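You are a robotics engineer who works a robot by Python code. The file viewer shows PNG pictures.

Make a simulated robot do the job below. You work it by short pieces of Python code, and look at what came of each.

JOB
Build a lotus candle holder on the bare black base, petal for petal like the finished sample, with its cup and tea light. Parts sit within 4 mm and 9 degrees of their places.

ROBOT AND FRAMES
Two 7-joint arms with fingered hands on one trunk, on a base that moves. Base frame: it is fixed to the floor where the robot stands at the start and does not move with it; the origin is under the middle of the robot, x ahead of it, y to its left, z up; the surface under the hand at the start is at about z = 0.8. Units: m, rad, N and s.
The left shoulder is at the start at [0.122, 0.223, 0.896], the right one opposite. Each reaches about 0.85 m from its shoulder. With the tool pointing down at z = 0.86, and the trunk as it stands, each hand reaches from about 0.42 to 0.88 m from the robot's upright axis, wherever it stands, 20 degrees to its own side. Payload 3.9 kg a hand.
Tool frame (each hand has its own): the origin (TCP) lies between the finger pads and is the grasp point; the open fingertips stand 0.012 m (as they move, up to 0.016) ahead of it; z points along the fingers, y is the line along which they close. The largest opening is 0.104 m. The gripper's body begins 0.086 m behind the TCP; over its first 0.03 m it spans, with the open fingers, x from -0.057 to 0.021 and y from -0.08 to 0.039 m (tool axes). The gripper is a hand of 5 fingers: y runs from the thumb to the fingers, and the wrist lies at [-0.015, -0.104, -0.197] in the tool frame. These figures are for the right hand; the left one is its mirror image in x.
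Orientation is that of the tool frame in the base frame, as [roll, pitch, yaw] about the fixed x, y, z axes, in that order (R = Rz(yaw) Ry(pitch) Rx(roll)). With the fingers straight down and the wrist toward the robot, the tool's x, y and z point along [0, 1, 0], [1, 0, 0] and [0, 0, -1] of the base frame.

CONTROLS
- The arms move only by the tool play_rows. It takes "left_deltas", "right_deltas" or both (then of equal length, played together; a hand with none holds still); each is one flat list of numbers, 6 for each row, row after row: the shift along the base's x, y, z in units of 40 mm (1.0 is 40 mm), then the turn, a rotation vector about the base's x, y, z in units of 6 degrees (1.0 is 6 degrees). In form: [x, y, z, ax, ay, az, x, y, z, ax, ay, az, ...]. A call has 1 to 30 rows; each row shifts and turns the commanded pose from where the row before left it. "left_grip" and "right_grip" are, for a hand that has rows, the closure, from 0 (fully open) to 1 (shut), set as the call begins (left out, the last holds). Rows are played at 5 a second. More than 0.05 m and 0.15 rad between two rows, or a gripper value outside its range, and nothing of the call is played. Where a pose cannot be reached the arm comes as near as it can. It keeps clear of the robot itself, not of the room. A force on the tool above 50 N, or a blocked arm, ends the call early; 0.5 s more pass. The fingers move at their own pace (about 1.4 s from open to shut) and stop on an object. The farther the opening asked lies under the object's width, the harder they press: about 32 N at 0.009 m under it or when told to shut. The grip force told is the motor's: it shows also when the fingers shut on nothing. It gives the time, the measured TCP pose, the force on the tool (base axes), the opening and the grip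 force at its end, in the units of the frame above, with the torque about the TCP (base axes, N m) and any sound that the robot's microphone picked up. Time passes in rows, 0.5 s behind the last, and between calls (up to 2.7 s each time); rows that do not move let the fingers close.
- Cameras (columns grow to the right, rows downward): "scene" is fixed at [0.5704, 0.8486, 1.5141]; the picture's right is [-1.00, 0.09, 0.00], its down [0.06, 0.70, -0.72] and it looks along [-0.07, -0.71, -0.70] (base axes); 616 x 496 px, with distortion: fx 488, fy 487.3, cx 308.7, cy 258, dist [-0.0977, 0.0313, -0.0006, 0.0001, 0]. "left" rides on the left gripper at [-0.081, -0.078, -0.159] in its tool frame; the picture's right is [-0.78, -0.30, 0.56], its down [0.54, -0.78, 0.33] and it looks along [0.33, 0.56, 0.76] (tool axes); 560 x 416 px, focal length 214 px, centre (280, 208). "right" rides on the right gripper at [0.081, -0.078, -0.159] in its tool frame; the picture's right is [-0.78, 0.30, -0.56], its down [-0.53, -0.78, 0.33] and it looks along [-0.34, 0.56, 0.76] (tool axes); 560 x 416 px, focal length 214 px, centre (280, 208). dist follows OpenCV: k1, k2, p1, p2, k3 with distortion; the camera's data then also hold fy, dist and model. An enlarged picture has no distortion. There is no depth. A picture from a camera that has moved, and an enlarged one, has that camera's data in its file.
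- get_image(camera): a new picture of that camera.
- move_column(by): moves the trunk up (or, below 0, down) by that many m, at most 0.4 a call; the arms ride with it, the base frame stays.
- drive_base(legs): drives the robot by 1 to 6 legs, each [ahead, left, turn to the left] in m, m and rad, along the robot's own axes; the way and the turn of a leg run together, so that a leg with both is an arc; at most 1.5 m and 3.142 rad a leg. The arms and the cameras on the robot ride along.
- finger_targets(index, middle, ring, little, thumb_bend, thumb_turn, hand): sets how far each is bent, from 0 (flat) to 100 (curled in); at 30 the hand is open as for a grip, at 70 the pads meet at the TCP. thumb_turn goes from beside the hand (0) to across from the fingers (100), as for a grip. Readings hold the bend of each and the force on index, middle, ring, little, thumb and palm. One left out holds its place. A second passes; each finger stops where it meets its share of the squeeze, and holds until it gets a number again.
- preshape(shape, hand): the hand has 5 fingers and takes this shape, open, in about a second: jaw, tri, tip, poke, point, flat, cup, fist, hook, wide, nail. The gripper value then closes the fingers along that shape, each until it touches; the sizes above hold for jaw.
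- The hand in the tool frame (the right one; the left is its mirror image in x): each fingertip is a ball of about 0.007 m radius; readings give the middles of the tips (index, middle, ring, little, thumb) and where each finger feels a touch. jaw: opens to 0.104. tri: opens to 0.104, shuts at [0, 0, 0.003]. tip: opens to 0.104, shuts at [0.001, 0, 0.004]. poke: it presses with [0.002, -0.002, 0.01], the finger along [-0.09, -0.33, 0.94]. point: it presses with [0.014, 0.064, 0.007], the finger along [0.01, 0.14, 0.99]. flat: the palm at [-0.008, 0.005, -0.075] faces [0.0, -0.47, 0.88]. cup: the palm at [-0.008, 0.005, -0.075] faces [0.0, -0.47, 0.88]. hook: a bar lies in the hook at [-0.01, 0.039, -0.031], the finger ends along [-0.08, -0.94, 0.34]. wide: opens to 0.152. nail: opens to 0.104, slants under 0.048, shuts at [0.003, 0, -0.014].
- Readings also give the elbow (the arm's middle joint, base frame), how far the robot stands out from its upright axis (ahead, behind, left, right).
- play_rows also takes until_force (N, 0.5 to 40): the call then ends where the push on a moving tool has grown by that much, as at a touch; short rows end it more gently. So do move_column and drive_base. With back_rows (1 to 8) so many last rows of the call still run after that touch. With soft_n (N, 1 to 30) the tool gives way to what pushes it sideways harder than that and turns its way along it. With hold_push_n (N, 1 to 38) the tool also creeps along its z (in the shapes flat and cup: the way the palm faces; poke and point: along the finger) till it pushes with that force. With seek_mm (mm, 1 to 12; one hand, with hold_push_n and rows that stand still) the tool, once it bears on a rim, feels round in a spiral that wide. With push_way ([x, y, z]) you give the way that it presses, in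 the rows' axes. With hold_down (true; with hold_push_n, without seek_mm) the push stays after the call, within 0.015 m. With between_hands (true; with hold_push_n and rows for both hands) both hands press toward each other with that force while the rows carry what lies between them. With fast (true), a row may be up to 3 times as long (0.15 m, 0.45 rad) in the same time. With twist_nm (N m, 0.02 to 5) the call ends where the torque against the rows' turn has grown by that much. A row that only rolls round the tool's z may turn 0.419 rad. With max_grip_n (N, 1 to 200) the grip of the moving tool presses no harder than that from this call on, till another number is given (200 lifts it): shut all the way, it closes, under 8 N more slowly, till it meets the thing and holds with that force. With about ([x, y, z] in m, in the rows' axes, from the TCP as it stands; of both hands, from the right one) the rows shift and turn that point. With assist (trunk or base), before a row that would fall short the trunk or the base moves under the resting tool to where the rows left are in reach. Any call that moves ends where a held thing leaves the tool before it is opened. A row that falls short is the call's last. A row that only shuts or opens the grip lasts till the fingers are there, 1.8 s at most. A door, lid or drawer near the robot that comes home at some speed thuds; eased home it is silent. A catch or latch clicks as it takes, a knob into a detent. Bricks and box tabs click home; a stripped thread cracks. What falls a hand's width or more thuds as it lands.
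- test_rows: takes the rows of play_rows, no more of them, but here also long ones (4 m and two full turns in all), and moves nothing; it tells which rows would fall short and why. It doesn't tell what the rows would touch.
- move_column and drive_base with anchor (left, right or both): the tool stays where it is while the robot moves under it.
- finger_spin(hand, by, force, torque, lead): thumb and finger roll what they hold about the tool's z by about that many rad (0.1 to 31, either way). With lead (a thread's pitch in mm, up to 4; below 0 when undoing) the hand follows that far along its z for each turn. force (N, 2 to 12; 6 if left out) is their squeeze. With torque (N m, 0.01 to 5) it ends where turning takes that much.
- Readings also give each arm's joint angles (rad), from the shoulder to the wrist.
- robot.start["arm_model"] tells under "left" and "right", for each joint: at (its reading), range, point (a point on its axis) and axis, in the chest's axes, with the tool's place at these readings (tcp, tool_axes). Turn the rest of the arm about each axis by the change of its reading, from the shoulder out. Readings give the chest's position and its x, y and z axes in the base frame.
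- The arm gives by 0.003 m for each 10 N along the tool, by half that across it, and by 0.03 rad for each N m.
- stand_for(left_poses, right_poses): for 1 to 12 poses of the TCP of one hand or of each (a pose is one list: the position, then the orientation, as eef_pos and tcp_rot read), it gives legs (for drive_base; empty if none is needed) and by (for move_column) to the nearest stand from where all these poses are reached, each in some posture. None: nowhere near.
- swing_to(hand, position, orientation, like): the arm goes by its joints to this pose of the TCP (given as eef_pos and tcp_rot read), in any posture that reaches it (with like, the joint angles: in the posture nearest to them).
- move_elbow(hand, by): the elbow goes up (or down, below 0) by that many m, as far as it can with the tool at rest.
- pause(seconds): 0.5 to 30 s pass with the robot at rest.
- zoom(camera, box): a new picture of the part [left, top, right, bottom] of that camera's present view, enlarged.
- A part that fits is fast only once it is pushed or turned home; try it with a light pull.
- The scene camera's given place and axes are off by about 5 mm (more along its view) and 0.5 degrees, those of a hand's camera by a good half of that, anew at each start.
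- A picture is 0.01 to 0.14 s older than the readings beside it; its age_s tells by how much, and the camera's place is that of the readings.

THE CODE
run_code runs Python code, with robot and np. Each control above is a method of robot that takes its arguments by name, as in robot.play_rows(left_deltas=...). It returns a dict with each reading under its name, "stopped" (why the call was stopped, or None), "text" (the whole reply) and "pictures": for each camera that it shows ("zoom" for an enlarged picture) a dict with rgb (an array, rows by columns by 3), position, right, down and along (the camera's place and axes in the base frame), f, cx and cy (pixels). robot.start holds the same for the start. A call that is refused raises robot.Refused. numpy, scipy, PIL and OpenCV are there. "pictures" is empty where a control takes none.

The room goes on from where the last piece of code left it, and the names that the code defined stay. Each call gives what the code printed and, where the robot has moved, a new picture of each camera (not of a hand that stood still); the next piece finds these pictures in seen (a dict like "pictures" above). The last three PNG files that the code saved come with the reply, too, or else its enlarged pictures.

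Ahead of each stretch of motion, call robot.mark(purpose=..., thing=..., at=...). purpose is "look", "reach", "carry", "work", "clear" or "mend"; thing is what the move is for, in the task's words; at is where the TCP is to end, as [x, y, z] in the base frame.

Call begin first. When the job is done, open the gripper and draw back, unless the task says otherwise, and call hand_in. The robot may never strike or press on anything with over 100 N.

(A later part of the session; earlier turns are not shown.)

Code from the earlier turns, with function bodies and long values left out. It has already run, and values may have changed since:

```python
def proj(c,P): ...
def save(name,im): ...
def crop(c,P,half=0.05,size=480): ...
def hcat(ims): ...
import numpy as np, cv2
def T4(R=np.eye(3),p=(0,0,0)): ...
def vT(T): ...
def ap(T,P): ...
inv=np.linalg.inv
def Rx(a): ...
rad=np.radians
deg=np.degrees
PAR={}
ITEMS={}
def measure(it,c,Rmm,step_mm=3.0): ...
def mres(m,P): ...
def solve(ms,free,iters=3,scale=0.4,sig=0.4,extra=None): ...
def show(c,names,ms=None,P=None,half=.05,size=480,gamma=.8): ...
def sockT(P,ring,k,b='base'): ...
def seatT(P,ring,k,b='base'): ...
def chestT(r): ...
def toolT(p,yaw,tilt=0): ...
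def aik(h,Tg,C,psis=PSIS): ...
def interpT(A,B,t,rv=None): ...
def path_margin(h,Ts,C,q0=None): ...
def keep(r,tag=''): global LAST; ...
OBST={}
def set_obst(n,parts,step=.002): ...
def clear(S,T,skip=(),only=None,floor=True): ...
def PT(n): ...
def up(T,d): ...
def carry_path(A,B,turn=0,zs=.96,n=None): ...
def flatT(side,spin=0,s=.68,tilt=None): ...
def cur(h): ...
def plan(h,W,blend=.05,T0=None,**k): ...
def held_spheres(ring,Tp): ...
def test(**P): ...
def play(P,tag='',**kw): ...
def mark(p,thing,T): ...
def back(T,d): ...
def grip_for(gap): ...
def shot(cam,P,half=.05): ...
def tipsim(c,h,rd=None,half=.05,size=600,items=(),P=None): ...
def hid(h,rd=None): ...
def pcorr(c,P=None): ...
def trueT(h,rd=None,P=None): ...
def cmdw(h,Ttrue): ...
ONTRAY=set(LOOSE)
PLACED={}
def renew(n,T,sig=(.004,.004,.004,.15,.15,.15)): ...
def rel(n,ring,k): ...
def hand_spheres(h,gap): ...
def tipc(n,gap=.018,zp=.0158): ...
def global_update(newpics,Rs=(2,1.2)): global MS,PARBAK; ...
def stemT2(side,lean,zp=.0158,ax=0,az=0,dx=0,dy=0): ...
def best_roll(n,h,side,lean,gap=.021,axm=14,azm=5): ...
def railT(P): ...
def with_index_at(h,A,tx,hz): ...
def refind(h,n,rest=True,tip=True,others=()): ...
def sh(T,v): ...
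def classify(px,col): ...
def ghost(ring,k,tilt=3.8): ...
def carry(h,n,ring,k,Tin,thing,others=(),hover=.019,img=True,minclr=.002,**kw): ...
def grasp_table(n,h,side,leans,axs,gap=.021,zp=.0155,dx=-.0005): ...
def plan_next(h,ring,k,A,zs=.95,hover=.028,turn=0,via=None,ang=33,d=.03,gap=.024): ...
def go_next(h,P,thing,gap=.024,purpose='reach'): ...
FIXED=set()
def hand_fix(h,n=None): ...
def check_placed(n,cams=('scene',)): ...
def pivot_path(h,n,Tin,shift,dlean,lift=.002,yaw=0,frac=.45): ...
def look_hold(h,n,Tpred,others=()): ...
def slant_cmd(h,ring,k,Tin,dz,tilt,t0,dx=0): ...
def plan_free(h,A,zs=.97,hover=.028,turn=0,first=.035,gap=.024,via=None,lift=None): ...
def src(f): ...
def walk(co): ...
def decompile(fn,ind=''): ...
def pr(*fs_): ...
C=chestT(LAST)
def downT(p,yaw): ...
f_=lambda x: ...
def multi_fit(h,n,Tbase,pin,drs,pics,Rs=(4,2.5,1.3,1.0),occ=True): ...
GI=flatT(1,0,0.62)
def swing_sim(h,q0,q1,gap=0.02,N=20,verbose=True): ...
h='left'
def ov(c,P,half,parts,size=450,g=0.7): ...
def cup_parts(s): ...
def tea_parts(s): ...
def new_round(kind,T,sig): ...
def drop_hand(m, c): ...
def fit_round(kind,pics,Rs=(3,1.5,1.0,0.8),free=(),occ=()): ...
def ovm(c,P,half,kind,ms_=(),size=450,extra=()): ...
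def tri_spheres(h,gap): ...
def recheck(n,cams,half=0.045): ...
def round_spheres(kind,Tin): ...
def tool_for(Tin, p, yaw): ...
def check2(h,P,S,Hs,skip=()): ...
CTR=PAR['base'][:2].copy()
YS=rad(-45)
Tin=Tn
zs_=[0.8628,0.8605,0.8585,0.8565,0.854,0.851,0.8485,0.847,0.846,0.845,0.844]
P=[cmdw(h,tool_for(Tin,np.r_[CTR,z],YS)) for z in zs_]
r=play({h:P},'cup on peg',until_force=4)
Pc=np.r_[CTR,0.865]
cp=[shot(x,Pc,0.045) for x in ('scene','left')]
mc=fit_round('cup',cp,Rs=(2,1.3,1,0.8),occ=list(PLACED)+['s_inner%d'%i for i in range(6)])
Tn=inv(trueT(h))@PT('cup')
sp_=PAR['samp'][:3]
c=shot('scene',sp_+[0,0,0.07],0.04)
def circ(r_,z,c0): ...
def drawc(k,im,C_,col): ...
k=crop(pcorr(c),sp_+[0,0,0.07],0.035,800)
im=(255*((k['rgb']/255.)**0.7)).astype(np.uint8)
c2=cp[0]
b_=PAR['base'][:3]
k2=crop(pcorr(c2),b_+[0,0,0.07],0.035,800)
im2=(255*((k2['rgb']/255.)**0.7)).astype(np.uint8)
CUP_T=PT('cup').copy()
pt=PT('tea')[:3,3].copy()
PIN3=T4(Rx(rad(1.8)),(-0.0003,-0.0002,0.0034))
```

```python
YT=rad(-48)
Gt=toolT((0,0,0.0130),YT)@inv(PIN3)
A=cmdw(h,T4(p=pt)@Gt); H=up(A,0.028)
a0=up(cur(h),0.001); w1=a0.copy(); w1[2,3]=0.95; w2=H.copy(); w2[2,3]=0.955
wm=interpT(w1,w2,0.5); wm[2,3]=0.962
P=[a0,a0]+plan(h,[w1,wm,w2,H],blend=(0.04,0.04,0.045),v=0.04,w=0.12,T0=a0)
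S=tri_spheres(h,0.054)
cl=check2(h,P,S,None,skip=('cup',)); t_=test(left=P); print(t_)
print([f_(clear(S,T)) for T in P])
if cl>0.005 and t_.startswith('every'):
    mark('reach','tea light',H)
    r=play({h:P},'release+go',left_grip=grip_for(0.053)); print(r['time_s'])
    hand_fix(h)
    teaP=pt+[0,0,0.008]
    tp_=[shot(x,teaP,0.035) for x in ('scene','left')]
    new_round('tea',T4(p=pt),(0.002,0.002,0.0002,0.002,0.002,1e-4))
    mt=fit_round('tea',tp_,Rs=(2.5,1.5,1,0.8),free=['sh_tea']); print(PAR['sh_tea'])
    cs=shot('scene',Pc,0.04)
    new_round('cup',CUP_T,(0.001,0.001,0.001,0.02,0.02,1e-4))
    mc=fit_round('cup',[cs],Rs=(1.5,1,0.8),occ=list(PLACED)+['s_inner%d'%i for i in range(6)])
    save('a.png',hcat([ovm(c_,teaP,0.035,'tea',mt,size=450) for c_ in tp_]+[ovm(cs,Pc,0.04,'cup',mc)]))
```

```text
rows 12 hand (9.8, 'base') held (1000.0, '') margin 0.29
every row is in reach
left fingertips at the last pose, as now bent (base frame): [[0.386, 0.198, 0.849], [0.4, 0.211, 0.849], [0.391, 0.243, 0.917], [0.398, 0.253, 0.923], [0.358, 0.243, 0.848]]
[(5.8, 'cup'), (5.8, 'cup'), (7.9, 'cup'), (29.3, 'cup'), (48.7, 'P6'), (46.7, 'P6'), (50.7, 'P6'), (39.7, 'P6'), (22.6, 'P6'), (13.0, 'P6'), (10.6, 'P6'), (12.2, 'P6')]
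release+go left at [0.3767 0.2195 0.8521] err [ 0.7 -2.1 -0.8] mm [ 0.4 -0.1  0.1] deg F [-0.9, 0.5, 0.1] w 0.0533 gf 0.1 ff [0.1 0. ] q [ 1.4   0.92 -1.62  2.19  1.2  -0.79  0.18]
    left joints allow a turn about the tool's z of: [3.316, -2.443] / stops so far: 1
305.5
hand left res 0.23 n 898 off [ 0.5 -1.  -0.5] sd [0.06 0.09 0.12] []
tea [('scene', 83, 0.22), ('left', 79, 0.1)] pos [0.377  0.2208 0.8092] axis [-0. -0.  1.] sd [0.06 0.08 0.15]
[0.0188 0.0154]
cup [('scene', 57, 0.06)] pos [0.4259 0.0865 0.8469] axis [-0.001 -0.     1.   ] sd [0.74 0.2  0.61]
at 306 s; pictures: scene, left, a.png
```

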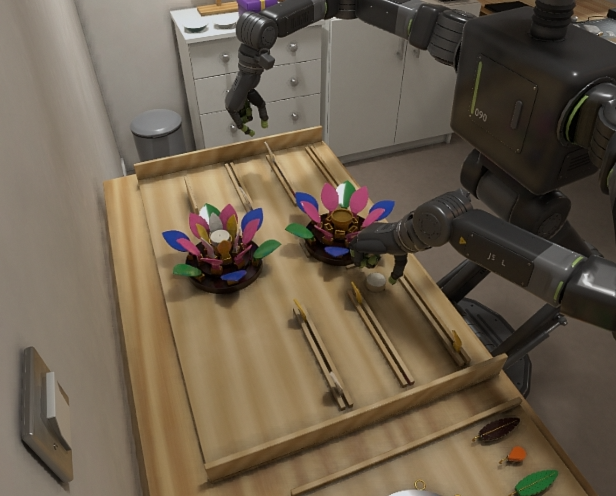

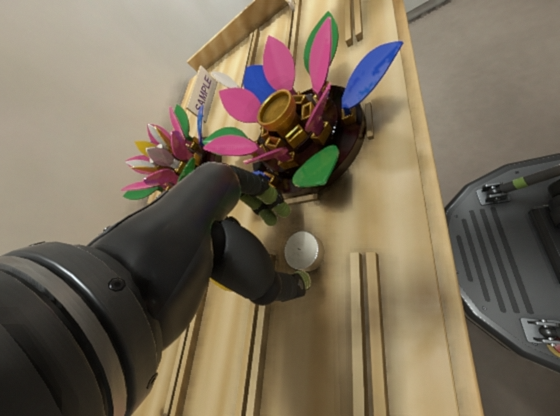

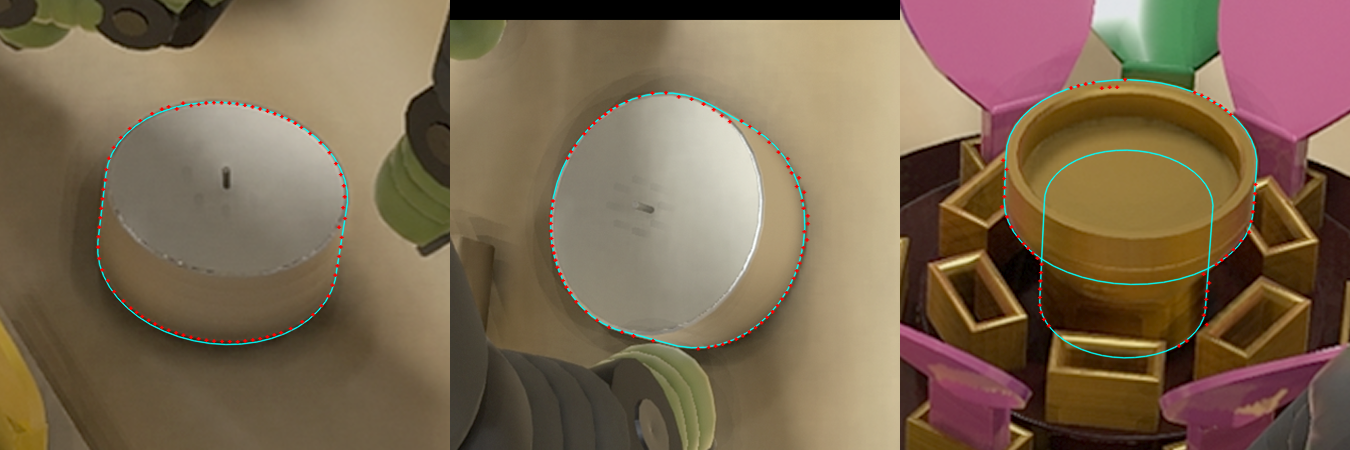

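```python
pt=PT('tea')[:3,3].copy(); pt[2]=0.809; set_obst('tea',ITEMS['tea']['fn'](PAR))
Gt=toolT((0,0,0.0124),YT)@inv(PIN3)
A=cmdw(h,T4(p=pt)@Gt)
P=plan(h,[A],v=0.012)
print(len(P),[f_(clear(tri_spheres(h,0.05),T)) for T in P])
mark('reach','tea light',A)
r=play({h:P},'descend',left_grip=grip_for(0.047),until_force=4); print(r['time_s'])
hand_fix(h)
tp_=[shot(x,teaP,0.04) for x in ('scene','left')]
new_round('tea',T4(p=pt),(0.002,0.002,0.0002,0.002,0.002,1e-4))
mt=fit_round('tea',tp_,Rs=(2,1.3,1,0.8))
good=len(mt)==2 and all(np.median(abs(mres(m,PAR)))<0.35 and len(m['I'])>35 for m in mt) and np.linalg.norm(PT('tea')[:3,3]-pt)<0.002
tips=ap(trueT(h),np.array(r['left_fingertips'])[[0,1,4]])-PT('tea')[:3,3]; print(tips*1000,np.hypot(tips[:,0],tips[:,1])*1000,good)
ims=[ovm(c_,teaP,0.04,'tea',mt,size=400) for c_ in tp_]
if good and not r['stopped']:
    A=cmdw(h,T4(p=np.r_[PT('tea')[:2,3],0.809])@Gt)
    r=play({h:[A]*5},'grip',left_grip=1.0,max_grip_n=6); print(r.get('left_touch'),r['left_fingertips'],r['left_finger forces'])
    hand_fix(h)
    tp_=[shot(x,teaP,0.04) for x in ('scene','left')]
    new_round('tea',PT('tea'),(0.002,0.002,0.0005,0.02,0.02,1e-4))
    mt=fit_round('tea',tp_,Rs=(2,1.3,1,0.8))
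    ims+=[ovm(c_,teaP,0.04,'tea',mt,size=400) for c_ in tp_]
    Tin=inv(trueT(h))@PT('tea'); print(Tin)
    tips=ap(trueT(h),np.array(r['left_fingertips'])[[0,1,4]])-PT('tea')[:3,3]; print(tips*1000)
save('a.png',hcat(ims))
```

```text
5 [(10.9, 'P6'), (11.7, 'tea'), (6.5, 'tea'), (5.8, 'tea'), (3.6, 'tray')]
descend left at [0.3766 0.2217 0.8252] err [-0.9  1.9  0.9] mm [-0.3  0.2  0.1] deg F [0.0, -0.4, 0.6] w 0.0474 gf 0.0 ff [0. 0.] q [ 1.34  0.92 -1.64  2.15  1.15 -0.74  0.16]
    left joints allow a turn about the tool's z of: [3.316, -2.443] / stops so far: 1
307.3
hand left res 0.22 n 892 off [ 0.   0.5 -0.3] sd [0.06 0.1  0.11] []
tea [('scene', 65, 0.21), ('left', 74, 0.06)] pos [0.3769 0.2207 0.8092] axis [-0. -0.  1.] sd [0.07 0.08 0.1 ]
[[ 14.7561 -27.9659  13.1738]
 [ 27.104  -15.0852  12.5436]
 [-20.8049  24.6807  12.2682]] [31.6201 31.0192 32.2797] True
grip left at [0.3779 0.2212 0.8242] err [ 1.1  0.1 -0.3] mm [ 0.3 -0.3 -0.4] deg F [0.5, -0.6, 0.5] w 0.0300 gf 5.3 ff [3.4 6.3] q [ 1.34  0.91 -1.64  2.15  1.13 -0.74  0.16]
    left joints allow a turn about the tool's z of: [3.316, -2.443] / stops so far: 1
[[-0.0072, 0.0189, 0.0039], [0.0062, 0.0168, 0.0037], None, None, [0.0003, -0.0189, 0.0029]] [[-0.0091, 0.0217, 0.0039], [0.0092, 0.0217, 0.004], [0.0248, -0.0069, -0.0603], [0.0358, -0.0079, -0.0665], [0.0006, -0.0248, 0.0031]] [3.4, 3.1, 0.0, 0.0, 6.3, 0.0]
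hand left res 0.20 n 870 off [-0.7 -0.5 -0.3] sd [0.06 0.09 0.11] []
tea [('scene', 58, 0.07), ('left', 60, 0.05)] pos [0.3764 0.2201 0.8094] axis [-0.006 -0.017  1.   ] sd [0.11 0.12 0.1 ]
[[ 0.7479  0.6637 -0.0083 -0.0012]
 [ 0.6634 -0.7471  0.0405 -0.0002]
 [ 0.0207 -0.0358 -0.9991  0.0151]
 [ 0.      0.      0.      1.    ]]
[[  8.3328 -21.3806  11.8662]
 [ 22.0228  -9.2364  11.9029]
 [-15.2735  19.8425  11.2493]]
at 309 s; pictures: scene, left, a.png
```

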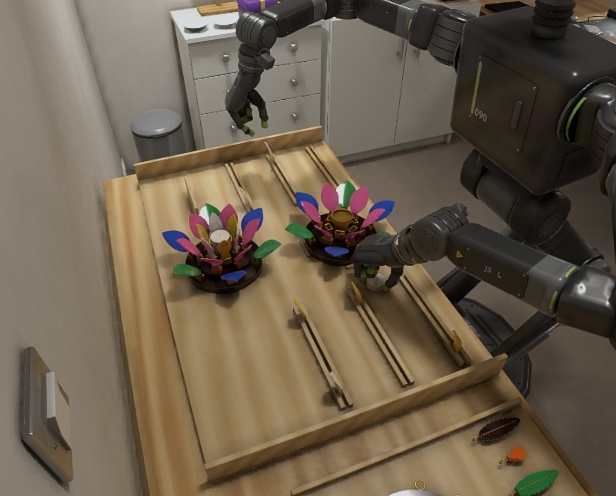

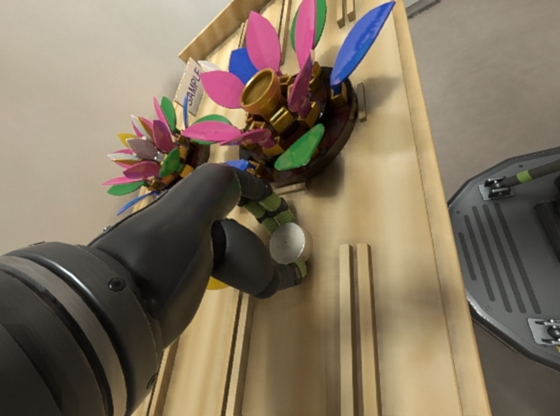

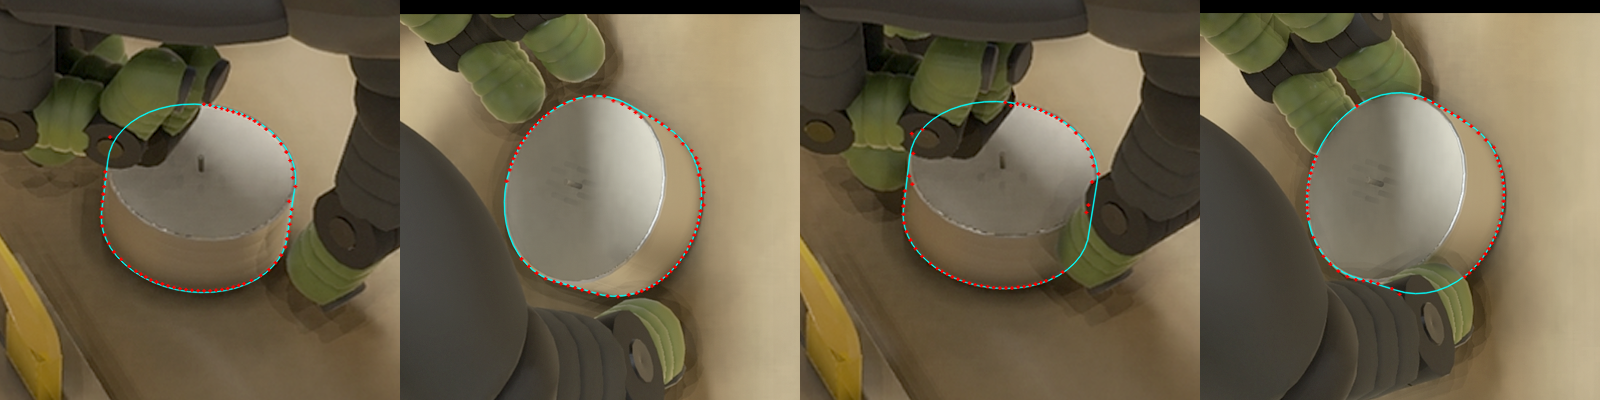

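```python
OBST.pop('tea',None); CC=PT('cup')[:2,3].copy(); CC=(CC+CTR)/2
Hc=cmdw(h,tool_for(Tin,np.r_[CC,0.8865],YT))
a0=cur(h); w1=a0.copy(); w1[2,3]=0.95; w1[:2,3]+=[-0.004,0.004]; w2=Hc.copy(); w2[2,3]=0.952
wm=interpT(w1,w2,0.5); wm[2,3]=0.96
P=plan(h,[w1,wm,w2,Hc],blend=(0.04,0.04,0.03),v=0.036,w=0.12)
cl=check2(h,P,tri_spheres(h,0.036),round_spheres('tea',Tin)); t_=test(left=P); print(t_)
if cl>0.004 and t_.startswith('every'):
    mark('carry','tea light',Hc)
    r=play({h:P},'carry tea'); print(r['time_s'],r.get('left_touch'))
    hand_fix(h)
    new_round('tea',trueT(h)@Tin,(0.002,0.002,0.002,0.04,0.04,1e-4))
    Pc=np.r_[CTR,0.888]
    tp_=[shot(x,Pc,0.04) for x in ('scene','left')]
    mt=fit_round('tea',tp_,Rs=(2.5,1.5,1,0.8),occ=list(PLACED))
    Tn=inv(trueT(h))@PT('tea'); print(Tn[:3,2:].T,Tin[:3,2:].T,'off cup',((PT('tea')[:2,3]-CC)*1000).round(2))
    save('a.png',hcat([ovm(c_,Pc,0.04,'tea',mt,size=600,extra=ITEMS['cup']['fn'](PAR)[:1]) for c_ in tp_]))
```

```text
rows 11 hand (9.1, 'tray') held (5.5, 'cup') margin 0.28
every row is in reach
left fingertips at the last pose, as now bent (base frame): [[0.435, 0.066, 0.898], [0.449, 0.078, 0.898], [0.44, 0.112, 0.96], [0.447, 0.121, 0.966], [0.41, 0.107, 0.897]]
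carry tea left at [0.4263 0.0891 0.9014] err [-1.4  1.4  0.1] mm [-0.3  0.2  0.1] deg F [0.5, 0.2, 0.1] w 0.0298 gf 6.5 ff [3.4 6.4] q [ 1.52  0.48 -1.59  2.04  1.13 -0.93  0.52]
    left joints allow a turn about the tool's z of: [3.316, -2.443] / stops so far: 1
312.0 [[-0.0065, 0.0178, 0.0043], [0.0063, 0.017, 0.0041], None, None, [-0.0001, -0.0199, 0.0036]]
hand left res 0.27 n 551 off [-0.6 -0.1  0.7] sd [0.05 0.04 0.1 ] []
tea [('scene', 54, 0.09), ('left', 50, 0.06)] pos [0.4248 0.0875 0.8858] axis [0.012 0.019 1.   ] sd [0.15 0.13 0.1 ]
[[ 0.0093  0.0364 -0.9993]
 [-0.0014 -0.0004  0.0149]] [[-0.0083  0.0405 -0.9991]
 [-0.0012 -0.0002  0.0151]] off cup [-1.26  1.11]
at 312 s; pictures: scene, left, a.png
```

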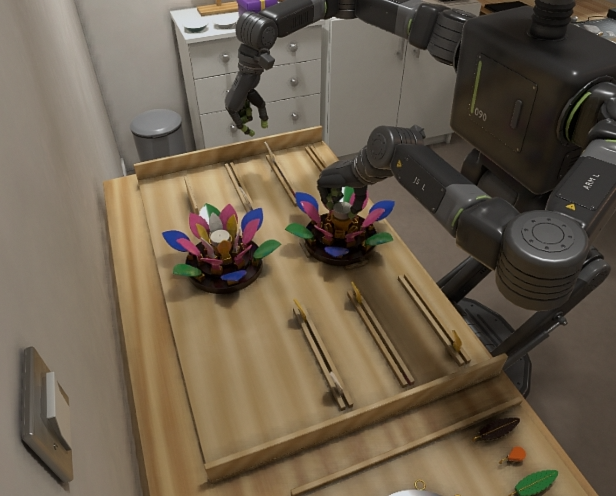

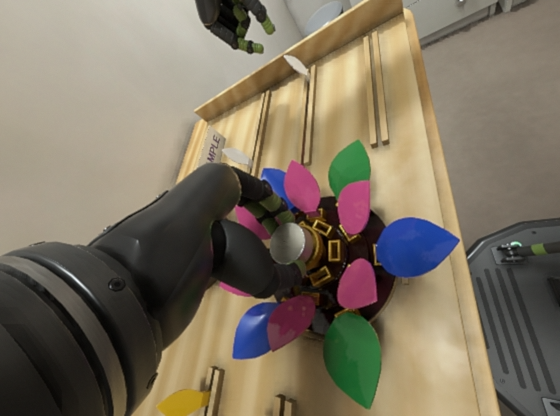

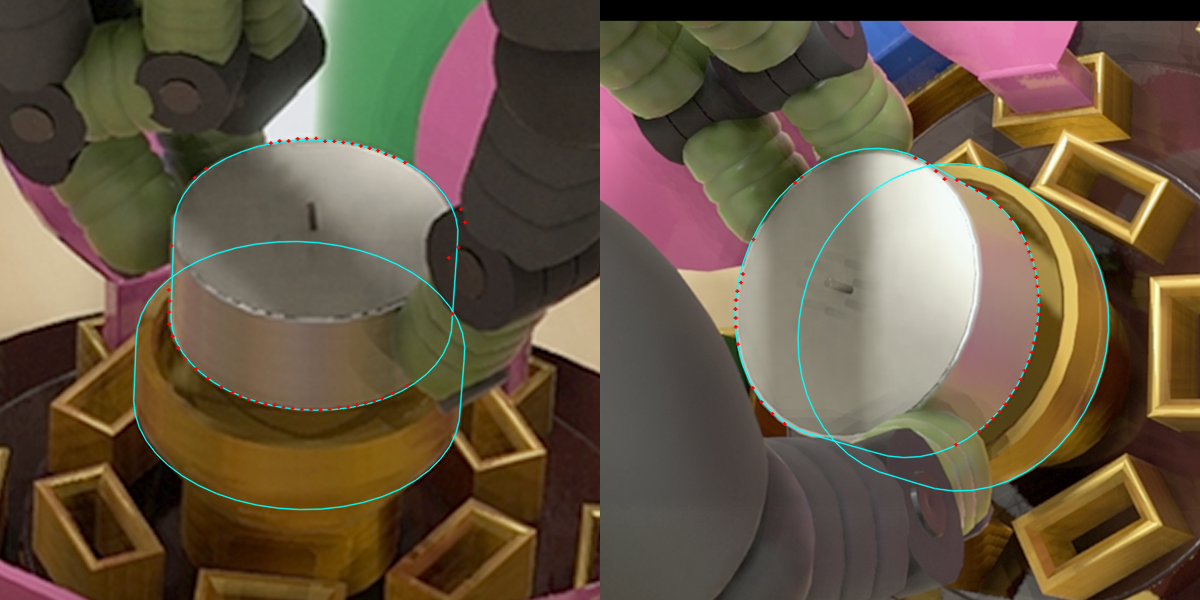

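```python
Tin=Tn
zs_=[0.8845,0.8828,0.881,0.8795,0.878,0.8765,0.875,0.874,0.8733]
P=[cmdw(h,tool_for(Tin,np.r_[CC,z],YT)) for z in zs_]
mark('carry','tea light',P[-2])
r=play({h:P},'tea in cup',until_force=2.5); print(r['time_s'],r.get('left_touch'))
hand_fix(h)
new_round('tea',trueT(h)@Tin,(0.002,0.002,0.002,0.04,0.04,1e-4))
Pc=np.r_[CTR,0.882]
tp_=[shot(x,Pc,0.04) for x in ('scene','left')]
ITEMS['tea']['sel']=lambda I,J:(I>=48)&(J>=48)
mt=fit_round('tea',tp_,Rs=(2,1.3,1,0.8),occ=list(PLACED))
Tn=inv(trueT(h))@PT('tea'); print(Tn[:3,2:].T,Tin[:3,2:].T,'off cup',((PT('tea')[:2,3]-CC)*1000).round(2))
save('a.png',hcat([ovm(c_,Pc,0.04,'tea',mt,size=600) for c_ in tp_]))
```

```text
STOPPED tea in cup stopped in row 8 (left hand): the force on the tool changed by as much as was asked; the commanded pose now lies on the row's line, as far along as the tool got
tea in cup left at [0.4283 0.0874 0.8916] err [ 0.9 -0.3  2.7] mm [ 0.1 -0.   0. ] deg F [0.4, 0.7, 1.1] w 0.0299 gf 6.1 ff [3.4 6.7] q [ 1.51  0.46 -1.6   2.04  1.09 -0.94  0.54]
    left joints allow a turn about the tool's z of: [3.316, -2.443] / stops so far: 1 / stopped in row 8 (left hand): the force on the tool changed by as much as was asked; the commanded pose now lies on the row's line, as far along as the tool got
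314.2 [[-0.0075, 0.0162, 0.0034], [0.0056, 0.0176, 0.0052], None, None, [0.0004, -0.0195, 0.0023]]
hand left res 0.27 n 549 off [ 0.2  0.  -0.5] sd [0.04 0.04 0.09] []
tea [('scene', 25, 0.08), ('left', 19, 0.06)] pos [0.4273 0.0867 0.8773] axis [-0.001  0.006  1.   ] sd [0.19 0.21 0.18]
[[ 0.0147  0.0297 -0.9995]
 [-0.0015 -0.0007  0.0148]] [[ 0.0093  0.0364 -0.9993]
 [-0.0014 -0.0004  0.0149]] off cup [1.2  0.35]
at 314 s; pictures: scene, left, a.png
```

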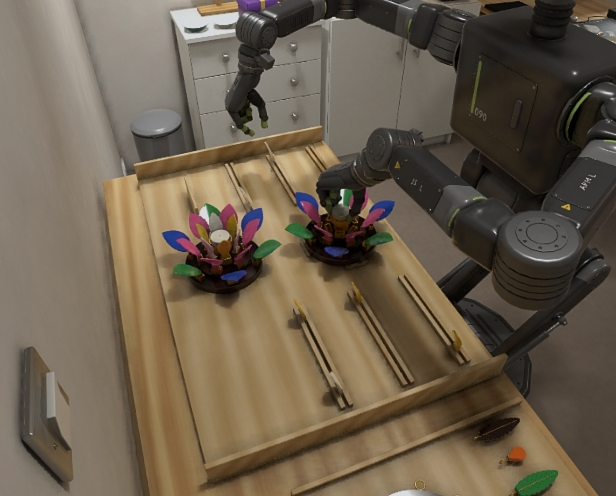

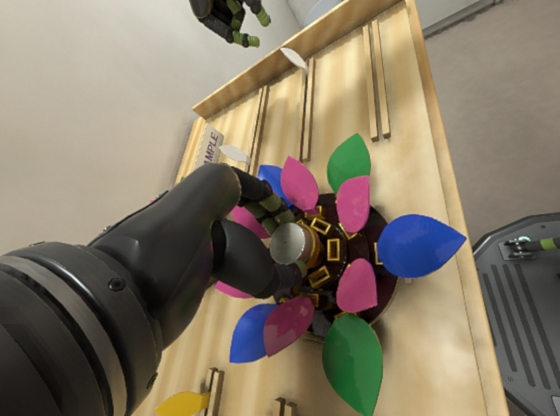

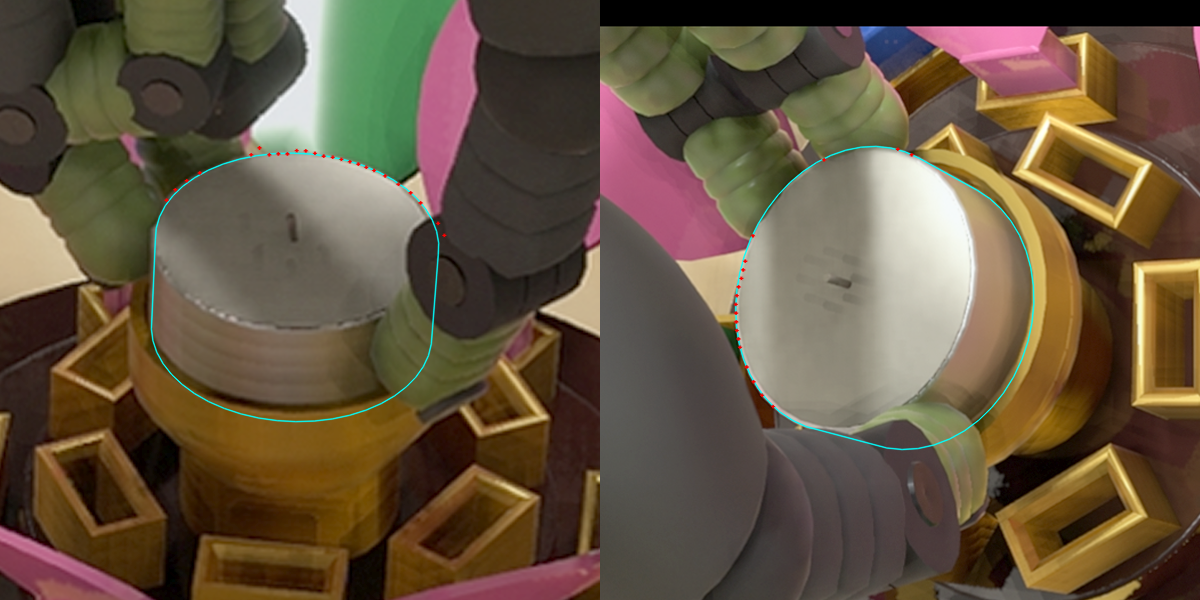

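```python
T1_old=ITEMS['Y1']['T0'].copy()   # pose before the one-view refit
renew('Y1',T1_old,(0.003,0.003,0.0005,0.05,0.05,0.04)); set_obst('Y1',ITEMS['Y1']['fn'](PAR),0.0015)
n='Y1'
H=back(cmdw(h,PT(n)@GI),0.048)
a0=up(cur(h),0.0003); a0[:2,3]+=[-0.0006,0]
w1=a0.copy(); w1[2,3]=0.945
Wp,dy=carry_path(w1,H,0,zs=0.96); Wp=Wp[1:-1]
for i,w in enumerate(Wp):
    t=i/(len(Wp)-1); w[:3,3]=w1[:3,3]*(1-t)+(H[:3,3]+[0.003,0,0.025])*t+[0,0,0.06*t*(1-t)]
P=[a0,a0]+plan(h,Wp+[H],blend=0.035,v=0.04,w=0.135,T0=a0)
S=tri_spheres(h,0.046)
cl=check2(h,P,S,None,skip=('cup',)); t_=test(left=P); print(t_, f_(clear(hand_spheres(h,0.104),H)))
if cl>0.005 and t_.startswith('every'):
    mark('reach','yellow petal',H)
    r=play({h:P},'release+go',left_grip=grip_for(0.046)); print(r['time_s'])
    r=keep(robot.preshape(shape='tip',hand='left'),'preshape')
    hand_fix(h)
    ims=recheck(n,('scene','left'))
    print(PT(n))
    tp_=[shot(x,Pc,0.04) for x in ('scene','left')]
    new_round('tea',T4(p=np.r_[CC,0.874]),(0.002,0.002,0.002,0.04,0.04,1e-4))
    ITEMS['tea']['sel']=lambda I,J:(I>=48)&(J>=48)
    mt=fit_round('tea',tp_,Rs=(2,1.3,1,0.8),occ=list(PLACED))
    save('a.png',hcat(ims+[ovm(c_,Pc,0.04,'tea',mt,size=350) for c_ in tp_ if c_ is not None]))
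```

```text
rows 15 hand (20.5, 'P3') held (1000.0, '') margin 0.47
every row is in reach
left fingertips at the last pose, as now bent (base frame): [[0.574, 0.298, 0.896], [0.568, 0.316, 0.897], [0.566, 0.331, 0.971], [0.563, 0.343, 0.975], [0.529, 0.295, 0.914]] (56.7, 'Y1')
release+go left at [0.5533 0.3014 0.9086] err [ 0.3 -1.   0.8] mm [ 0.1  0.  -0.2] deg F [0.1, -0.1, -0.6] w 0.0446 gf 0.0 ff [0. 0.] q [ 1.65  0.44 -1.6   1.34  1.37 -1.37  0.87]
    left joints allow a turn about the tool's z of: [1.571, -1.571] / stops so far: 1
318.4
hand left res 0.11 n 533 off [-0.2 -0.5 -0.9] sd [0.05 0.06 0.09] []
Y1 moved [ 0.1  0.3 -0.4] [-0.   0.2 -0.2] [('scene', 19, 0.32), ('left', 36, 0.14)]
[[ 0.9636 -0.2655  0.0304  0.5246]
 [ 0.2654  0.9641  0.0082  0.2949]
 [-0.0314  0.0001  0.9995  0.8087]
 [ 0.      0.      0.      1.    ]]
tea [] pos [0.4261 0.0864 0.874 ] axis [0. 0. 1.] sd [2. 2. 2.]
at 319 s; pictures: scene, left, a.png
```

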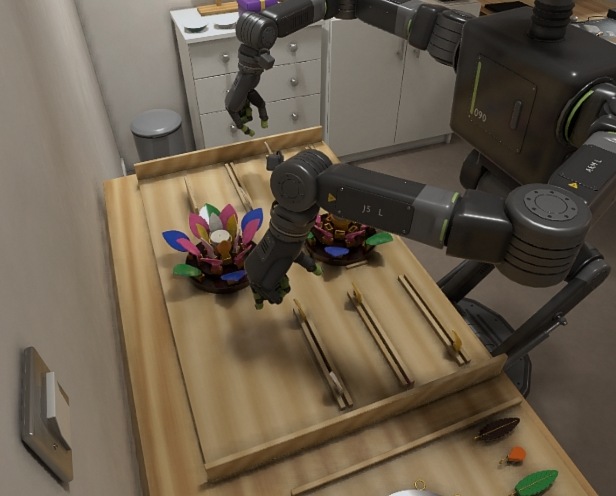

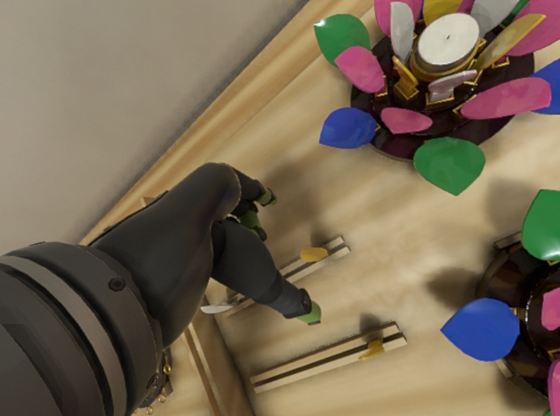

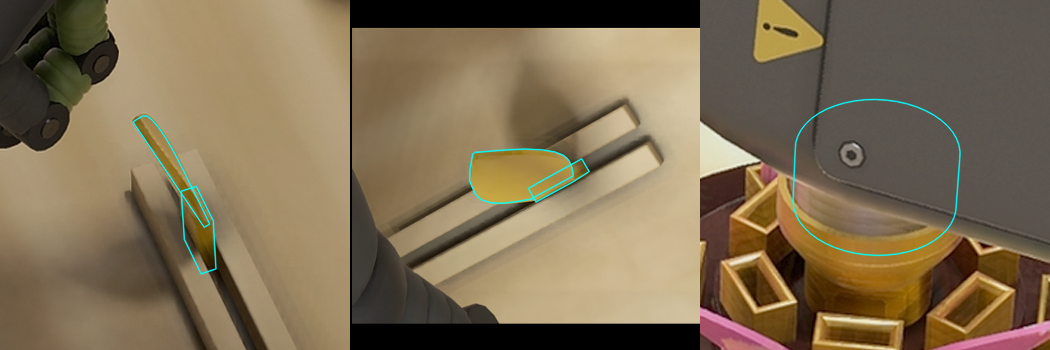

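```python
new_round('tea',T4(p=np.r_[CC,0.8742]),(0.002,0.002,0.002,0.04,0.04,1e-4)); set_obst('tea',ITEMS['tea']['fn'](PAR),0.0015)
def pinchF(h):
    sg=-1 if h=='left' else 1
    y=np.array([sg*0.0006,0.015,0.0008]); y/=np.linalg.norm(y); x=np.cross(y,[0,0,1.]); x/=np.linalg.norm(x)
    return T4(np.c_[x,y,np.cross(x,y)],(sg*0.0004,-0.0007,0.0036))
def faceG(h,s=0.6,bias=0.0006): return flatT(1,0,s)@T4(p=(0,-bias,0.0035))@inv(pinchF(h))
for s_ in (0.5,0.55,0.6,0.68):
    B=seatT(PAR,'inner',1)@faceG(h,s_,0)
    print(s_,[f_(clear(hand_spheres(h,g),B)) for g in (0.002,0.01,0.014)])
G=faceG(h,0.6)
A=cmdw(h,PT(n)@G)
P=plan(h,[back(A,0.026),A],blend=0.01,v=0.011)
print(len(P),[f_(clear(hand_spheres(h,0.014),T)) for T in P]); print(test(left=P))
mark('reach','yellow petal',A)
r=play({h:P},'descend',left_grip=grip_for(0.014),until_force=3); print(r['time_s'],r['left_fingertips'])
hand_fix(h)
ims=recheck(n,('scene','left'))
def tips_face(h,n,s=0.6):
    F=PT(n)@flatT(1,0,s)@T4(p=(0,0,0.0035))
    return (ap(inv(F)@trueT(h),np.array(LAST[h+'_fingertips'])[[0,4]])*1000).round(1).tolist()
print(tips_face(h,n))
pics=[shot(c_,ap(PT(n),(0.008,0,0.04)),0.045) for c_ in ('scene',h)]
save('a.png',hcat([tipsim(c_,h,half=0.045,items=[n],size=500,P=ap(PT(n),(0.008,0,0.04))) for c_ in pics]))
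```

```text
0.5 [(3.4, 'tea'), (1.7, 'tea'), (1.4, 'tea')]
0.55 [(5.6, 'tea'), (4.1, 'tea'), (3.9, 'tea')]
0.6 [(7.8, 'tea'), (6.5, 'tea'), (6.3, 'tea')]
0.68 [(11.5, 'tea'), (10.4, 'tea'), (10.2, 'tea')]
7 [(22.5, 'Y1'), (16.1, 'Y1'), (8.4, 'Y1'), (5.3, 'Y1'), (5.8, 'Y1'), (5.8, 'Y1'), (5.6, 'Y1')]
every row is in reach
left fingertips at the last pose, as now bent (base frame): [[0.584, 0.315, 0.84], [0.544, 0.311, 0.907], [0.538, 0.326, 0.916], [0.536, 0.337, 0.923], [0.481, 0.281, 0.878]]
descend left at [0.5363 0.2994 0.861 ] err [ 0.3  0.8 -0.3] mm [-0.1 -0.1 -0.2] deg F [0.5, 0.3, -1.3] w 0.0155 gf 0.0 ff [0. 0.] q [ 1.57  0.49 -1.65  1.47  1.24 -1.28  1.03]
    left joints allow a turn about the tool's z of: [1.745, -1.745] / stops so far: 1
321.9 [[-0.0008, 0.014, 0.0048], [0.009, -0.003, -0.0469], [0.0253, -0.0073, -0.0553], [0.0377, -0.0084, -0.061], [0.0002, -0.015, 0.0031]]
hand left res 0.13 n 242 off [-1.  -0.9 -0.2] sd [0.05 0.08 0.12] []
Y1 moved [ 0.3  0.3 -0.1] [ 0.2 -0.1  0.1] [('scene', 8, 0.76), ('left', 40, 0.1)]
[[-0.3, 14.1, 1.3], [-0.3, -14.9, 1.1]]
at 322 s; pictures: scene, left, a.png
```

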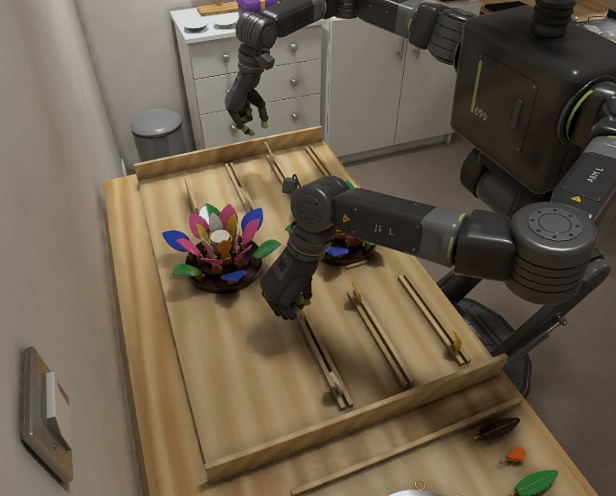

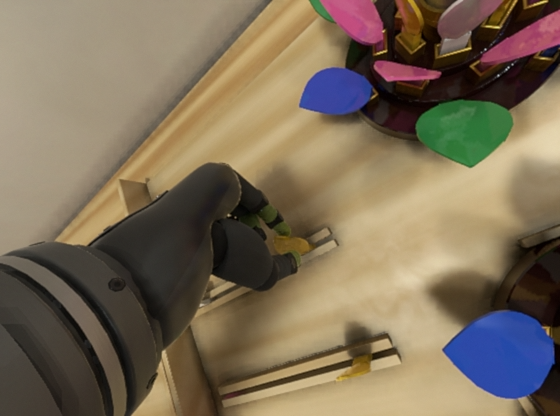

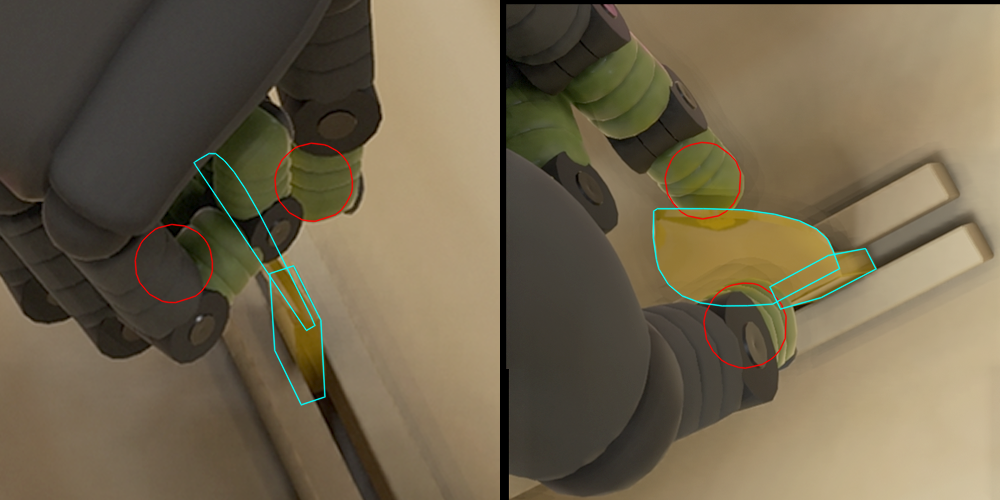

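```python
def fit_petal(n,T0,cams,sig=(0.002,0.002,0.002,0.1,0.1,0.1),Rs=(4,2.5,1.3,1),occ=(),Pc=None,half=0.05,pics=None,verbose=True):
    renew(n,T0,sig); it=ITEMS[n]; it['occ']=list(occ)
    if pics is None: pics=[shot(c_,ap(T0,(0.006,0,0.032)) if Pc is None else Pc,half) for c_ in cams]
    for Rmm in Rs:
        m1=[m for m in (measure(it,c_,Rmm,1.5) for c_ in pics if c_ is not None) if m and len(m['I'])>=6]
        r_=solve(m1,[it['name']],3,scale=Rmm/4,extra=[])
    d=vT(inv(T0)@PT(n))
    if verbose: print(n,'change',(d[:3]*1000).round(1),deg(d[3:]).round(1),[(m['c']['name'],len(m['I']),round(float(np.median(abs(mres(m,PAR)))),2)) for m in m1],'sd',(r_[2][it['name']][:3]*1000).round(2),deg(r_[2][it['name']][3:]).round(1))
    return pics,m1
A=cmdw(h,PT(n)@G@T4(p=(0,0,-0.0005)))
mark('reach','yellow petal',A)
r=play({h:[A]*4},'grip',left_grip=1.0,max_grip_n=5); print(r['time_s'],r.get('left_touch'),r['left_fingertips'],r['left_finger forces'])
ONTRAY.discard(n); OBST.pop(n,None)
hand_fix(h)
pics,m1=fit_petal(n,PT(n),('scene',h),sig=(0.001,0.001,0.001,0.06,0.06,0.06),Rs=(3,2,1.3,1))
print(tips_face(h,n)); Tin=inv(trueT(h))@PT(n)
save('a.png',hcat([show(c_,[n],m1,size=500,half=0.045) for c_ in pics]))
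```

```text
grip left at [0.5353 0.2996 0.8619] err [-1.3 -0.3 -0.4] mm [ 0.2 -0.   0.4] deg F [-0.4, 0.3, 0.6] w 0.0026 gf 5.0 ff [3.8 3.9] q [ 1.58  0.49 -1.66  1.47  1.24 -1.3   1.04]
    left joints allow a turn about the tool's z of: [1.745, -1.745] / stops so far: 1
323.2 [[-0.002, 0.0011, 0.0047], None, None, None, [-0.0001, -0.003, 0.002]] [[-0.0012, 0.0061, 0.0041], [0.0093, -0.0028, -0.0493], [0.0252, -0.0072, -0.0577], [0.0351, -0.0084, -0.0639], [-0.001, -0.0073, 0.003]] [3.8, 0.1, 0.0, 0.1, 3.9, 0.0]
hand left res 0.13 n 223 off [-0.6 -0.4 -1.3] sd [0.06 0.09 0.13] []
Y1 change [ 0.2  0.1 -0.9] [-1.  -1.7 -1.3] [('scene', 16, 0.24), ('left', 45, 0.07)] sd [0.15 0.25 0.35] [0.3 0.2 0.7]
[[-0.5, 6.6, -1.5], [-1.3, -6.8, -2.3]]
at 323 s; pictures: scene, left, a.png
```

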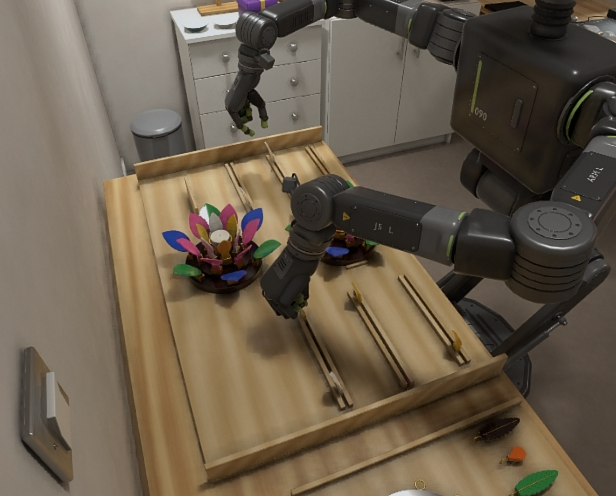

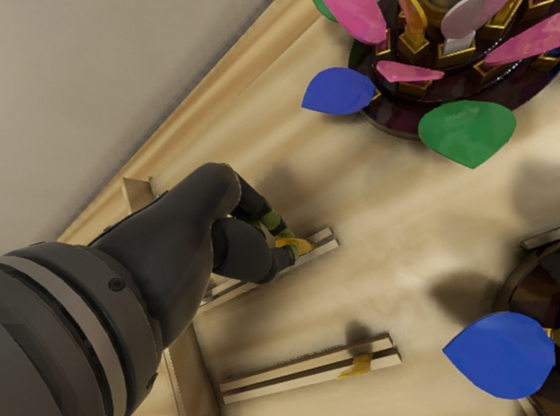

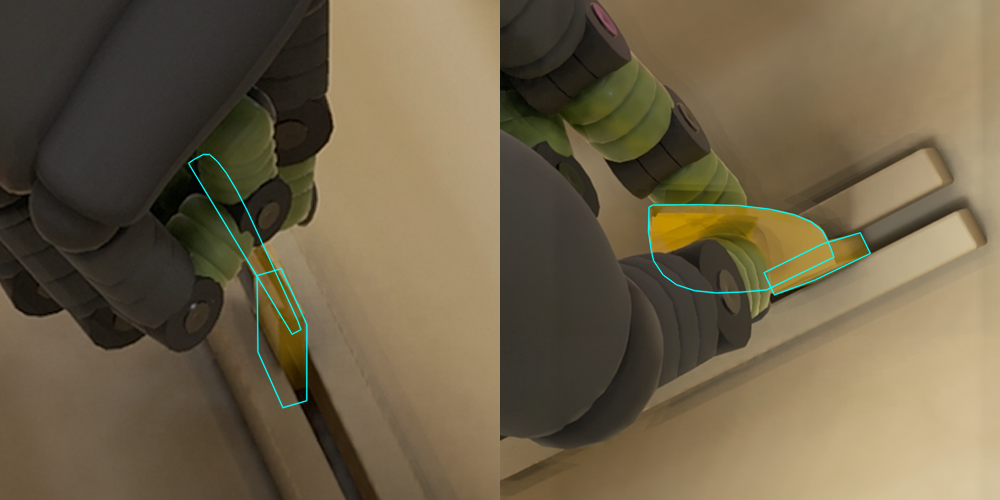

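```python
def plan_carry_in(h,k,Tin,turn=0,hover=0.04,out=0.003,zs=0.985):
    S_=seatT(PAR,'inner',k)
    H=cmdw(h,S_@T4(p=(out,0,hover))@inv(Tin)); a0=cur(h); a1=up(a0,0.03)
    Wp,dy=carry_path(a1,H,turn,zs=zs); Wp=Wp[1:-1]; n_=len(Wp)
    pa=np.r_[a0[:2,3],zs-0.02]; pb=np.r_[H[:2,3],zs]
    for i,w in enumerate(Wp):
        t=i/(n_-1); w[:3,3]=pa*(1-t)+pb*t+[0,0,0.06*t*(1-t)]
    P=[up(a0,0.003),up(a0,0.011)]+plan(h,[a1]+Wp+[H],blend=[0.004]+[0.04]*n_,v=0.04,w=0.14,T0=up(a0,0.011))
    P=[p for i,p in enumerate(P)]
    print('yaw turn %.0f'%deg(dy)); return P
def check3(h,P,S,Hs,i0=2):
    D=[interpT(a,b,t) for a,b in zip([cur(h)]+P[:-1],P) for t in (0.5,1)]
    c1=min(clear(S,T) for T in D); c2=min(clear(Hs,T) for T in D[2*i0+1:])
    print('rows',len(P),'hand',f_(c1),'held',f_(c2),'margin %.2f'%path_margin(h,[cur(h)]+P,chestT(LAST),np.array(LAST[h+'_joint angles'])))
    return min(c1[0],c2[0])
def look_in(h,n,k,Tin,others=(),Rs=(5,3,2,1.3,1),sig=(0.002,0.002,0.0015,0.08,0.08,0.08),size=450,img=True):
    hand_fix(h)
    for o in others:
        if hid(o) not in FIXED: hand_fix(o)
    T0=trueT(h)@Tin; Pc=(ap(T0,(0.006,0,0.035))*2+sockT(PAR,'inner',k)[:3,3])/3
    # pivot about the pinch: fit in a frame whose prior is tight there
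    pics,m1=fit_petal(n,T0,(h,'scene')+tuple(others),sig=sig,Rs=Rs,occ=[x for x in PLACED if x!=n]+['cup','tea'],Pc=Pc,half=0.055)
    print('tips',tips_face(h,n)); rel(n,'inner',k)
    if img:
        ims=[]
        for c_ in pics:
            if c_ is None: continue
            ims.append(show(c_,[n,'s_inner%d'%k],m1,P=Pc,size=size,half=0.05))
        save('a.png',hcat(ims))
    return inv(trueT(h))@PT(n)
k=1
P=plan_carry_in(h,k,Tin)
print(np.round([T[2,3] for T in P],3))
cl=check3(h,P,hand_spheres(h,0.002),held_spheres('inner',Tin)); t_=test(left=P); print(t_)
if cl>0.004 and t_.startswith('every'):
    mark('carry','yellow petal',P[-1])
    r=play({h:P},'carry'); print(r['time_s'],r.get('left_touch'))
    Tin=look_in(h,n,k,Tin,size=600)
```

```text
yaw turn 61
[0.865 0.873 0.885 0.912 0.95  0.973 0.98  0.985 0.989 0.991 0.99  0.988 0.974 0.951 0.942]
rows 15 hand (31.7, 'rails') held (9.3, 'cup') margin 0.45
every row is in reach
left fingertips at the last pose, as now bent (base frame): [[0.439, 0.132, 0.936], [0.432, 0.142, 0.991], [0.417, 0.144, 1.0], [0.406, 0.146, 1.007], [0.436, 0.12, 0.943]]
carry left at [0.438  0.1292 0.9416] err [ 1.3  1.  -0.1] mm [-0.2 -0.   0.1] deg F [0.3, -0.4, 0.8] w 0.0021 gf 5.0 ff [3.7 3.8] q [ 1.85  0.14 -1.71  1.72  1.62 -1.73  2.61]
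    left joints allow a turn about the tool's z of: [5.236, -1.222] / stops so far: 1
326.7 [[-0.001, -0.0002, 0.0038], None, None, None, [0.0001, -0.0029, 0.0031]]
hand left res 0.18 n 969 off [ 0.  -0.6 -1. ] sd [0.05 0.04 0.06] []
Y1 change [-2.9 -1.7  2. ] [-2.9  3.5 -9.2] [('left', 27, 0.08), ('scene', 19, 0.12)] sd [0.31 0.2  1.05] [0.8 0.4 0.9]
tips [[1.5, 5.1, -0.3], [-1.5, -6.4, -0.6]]
Y1 vs seat: pos (out,side,up) [ 1.53 -2.45 41.73] mm rot [-2.9  3.5 -9.1] deg
at 327 s; pictures: scene, left, a.png
```

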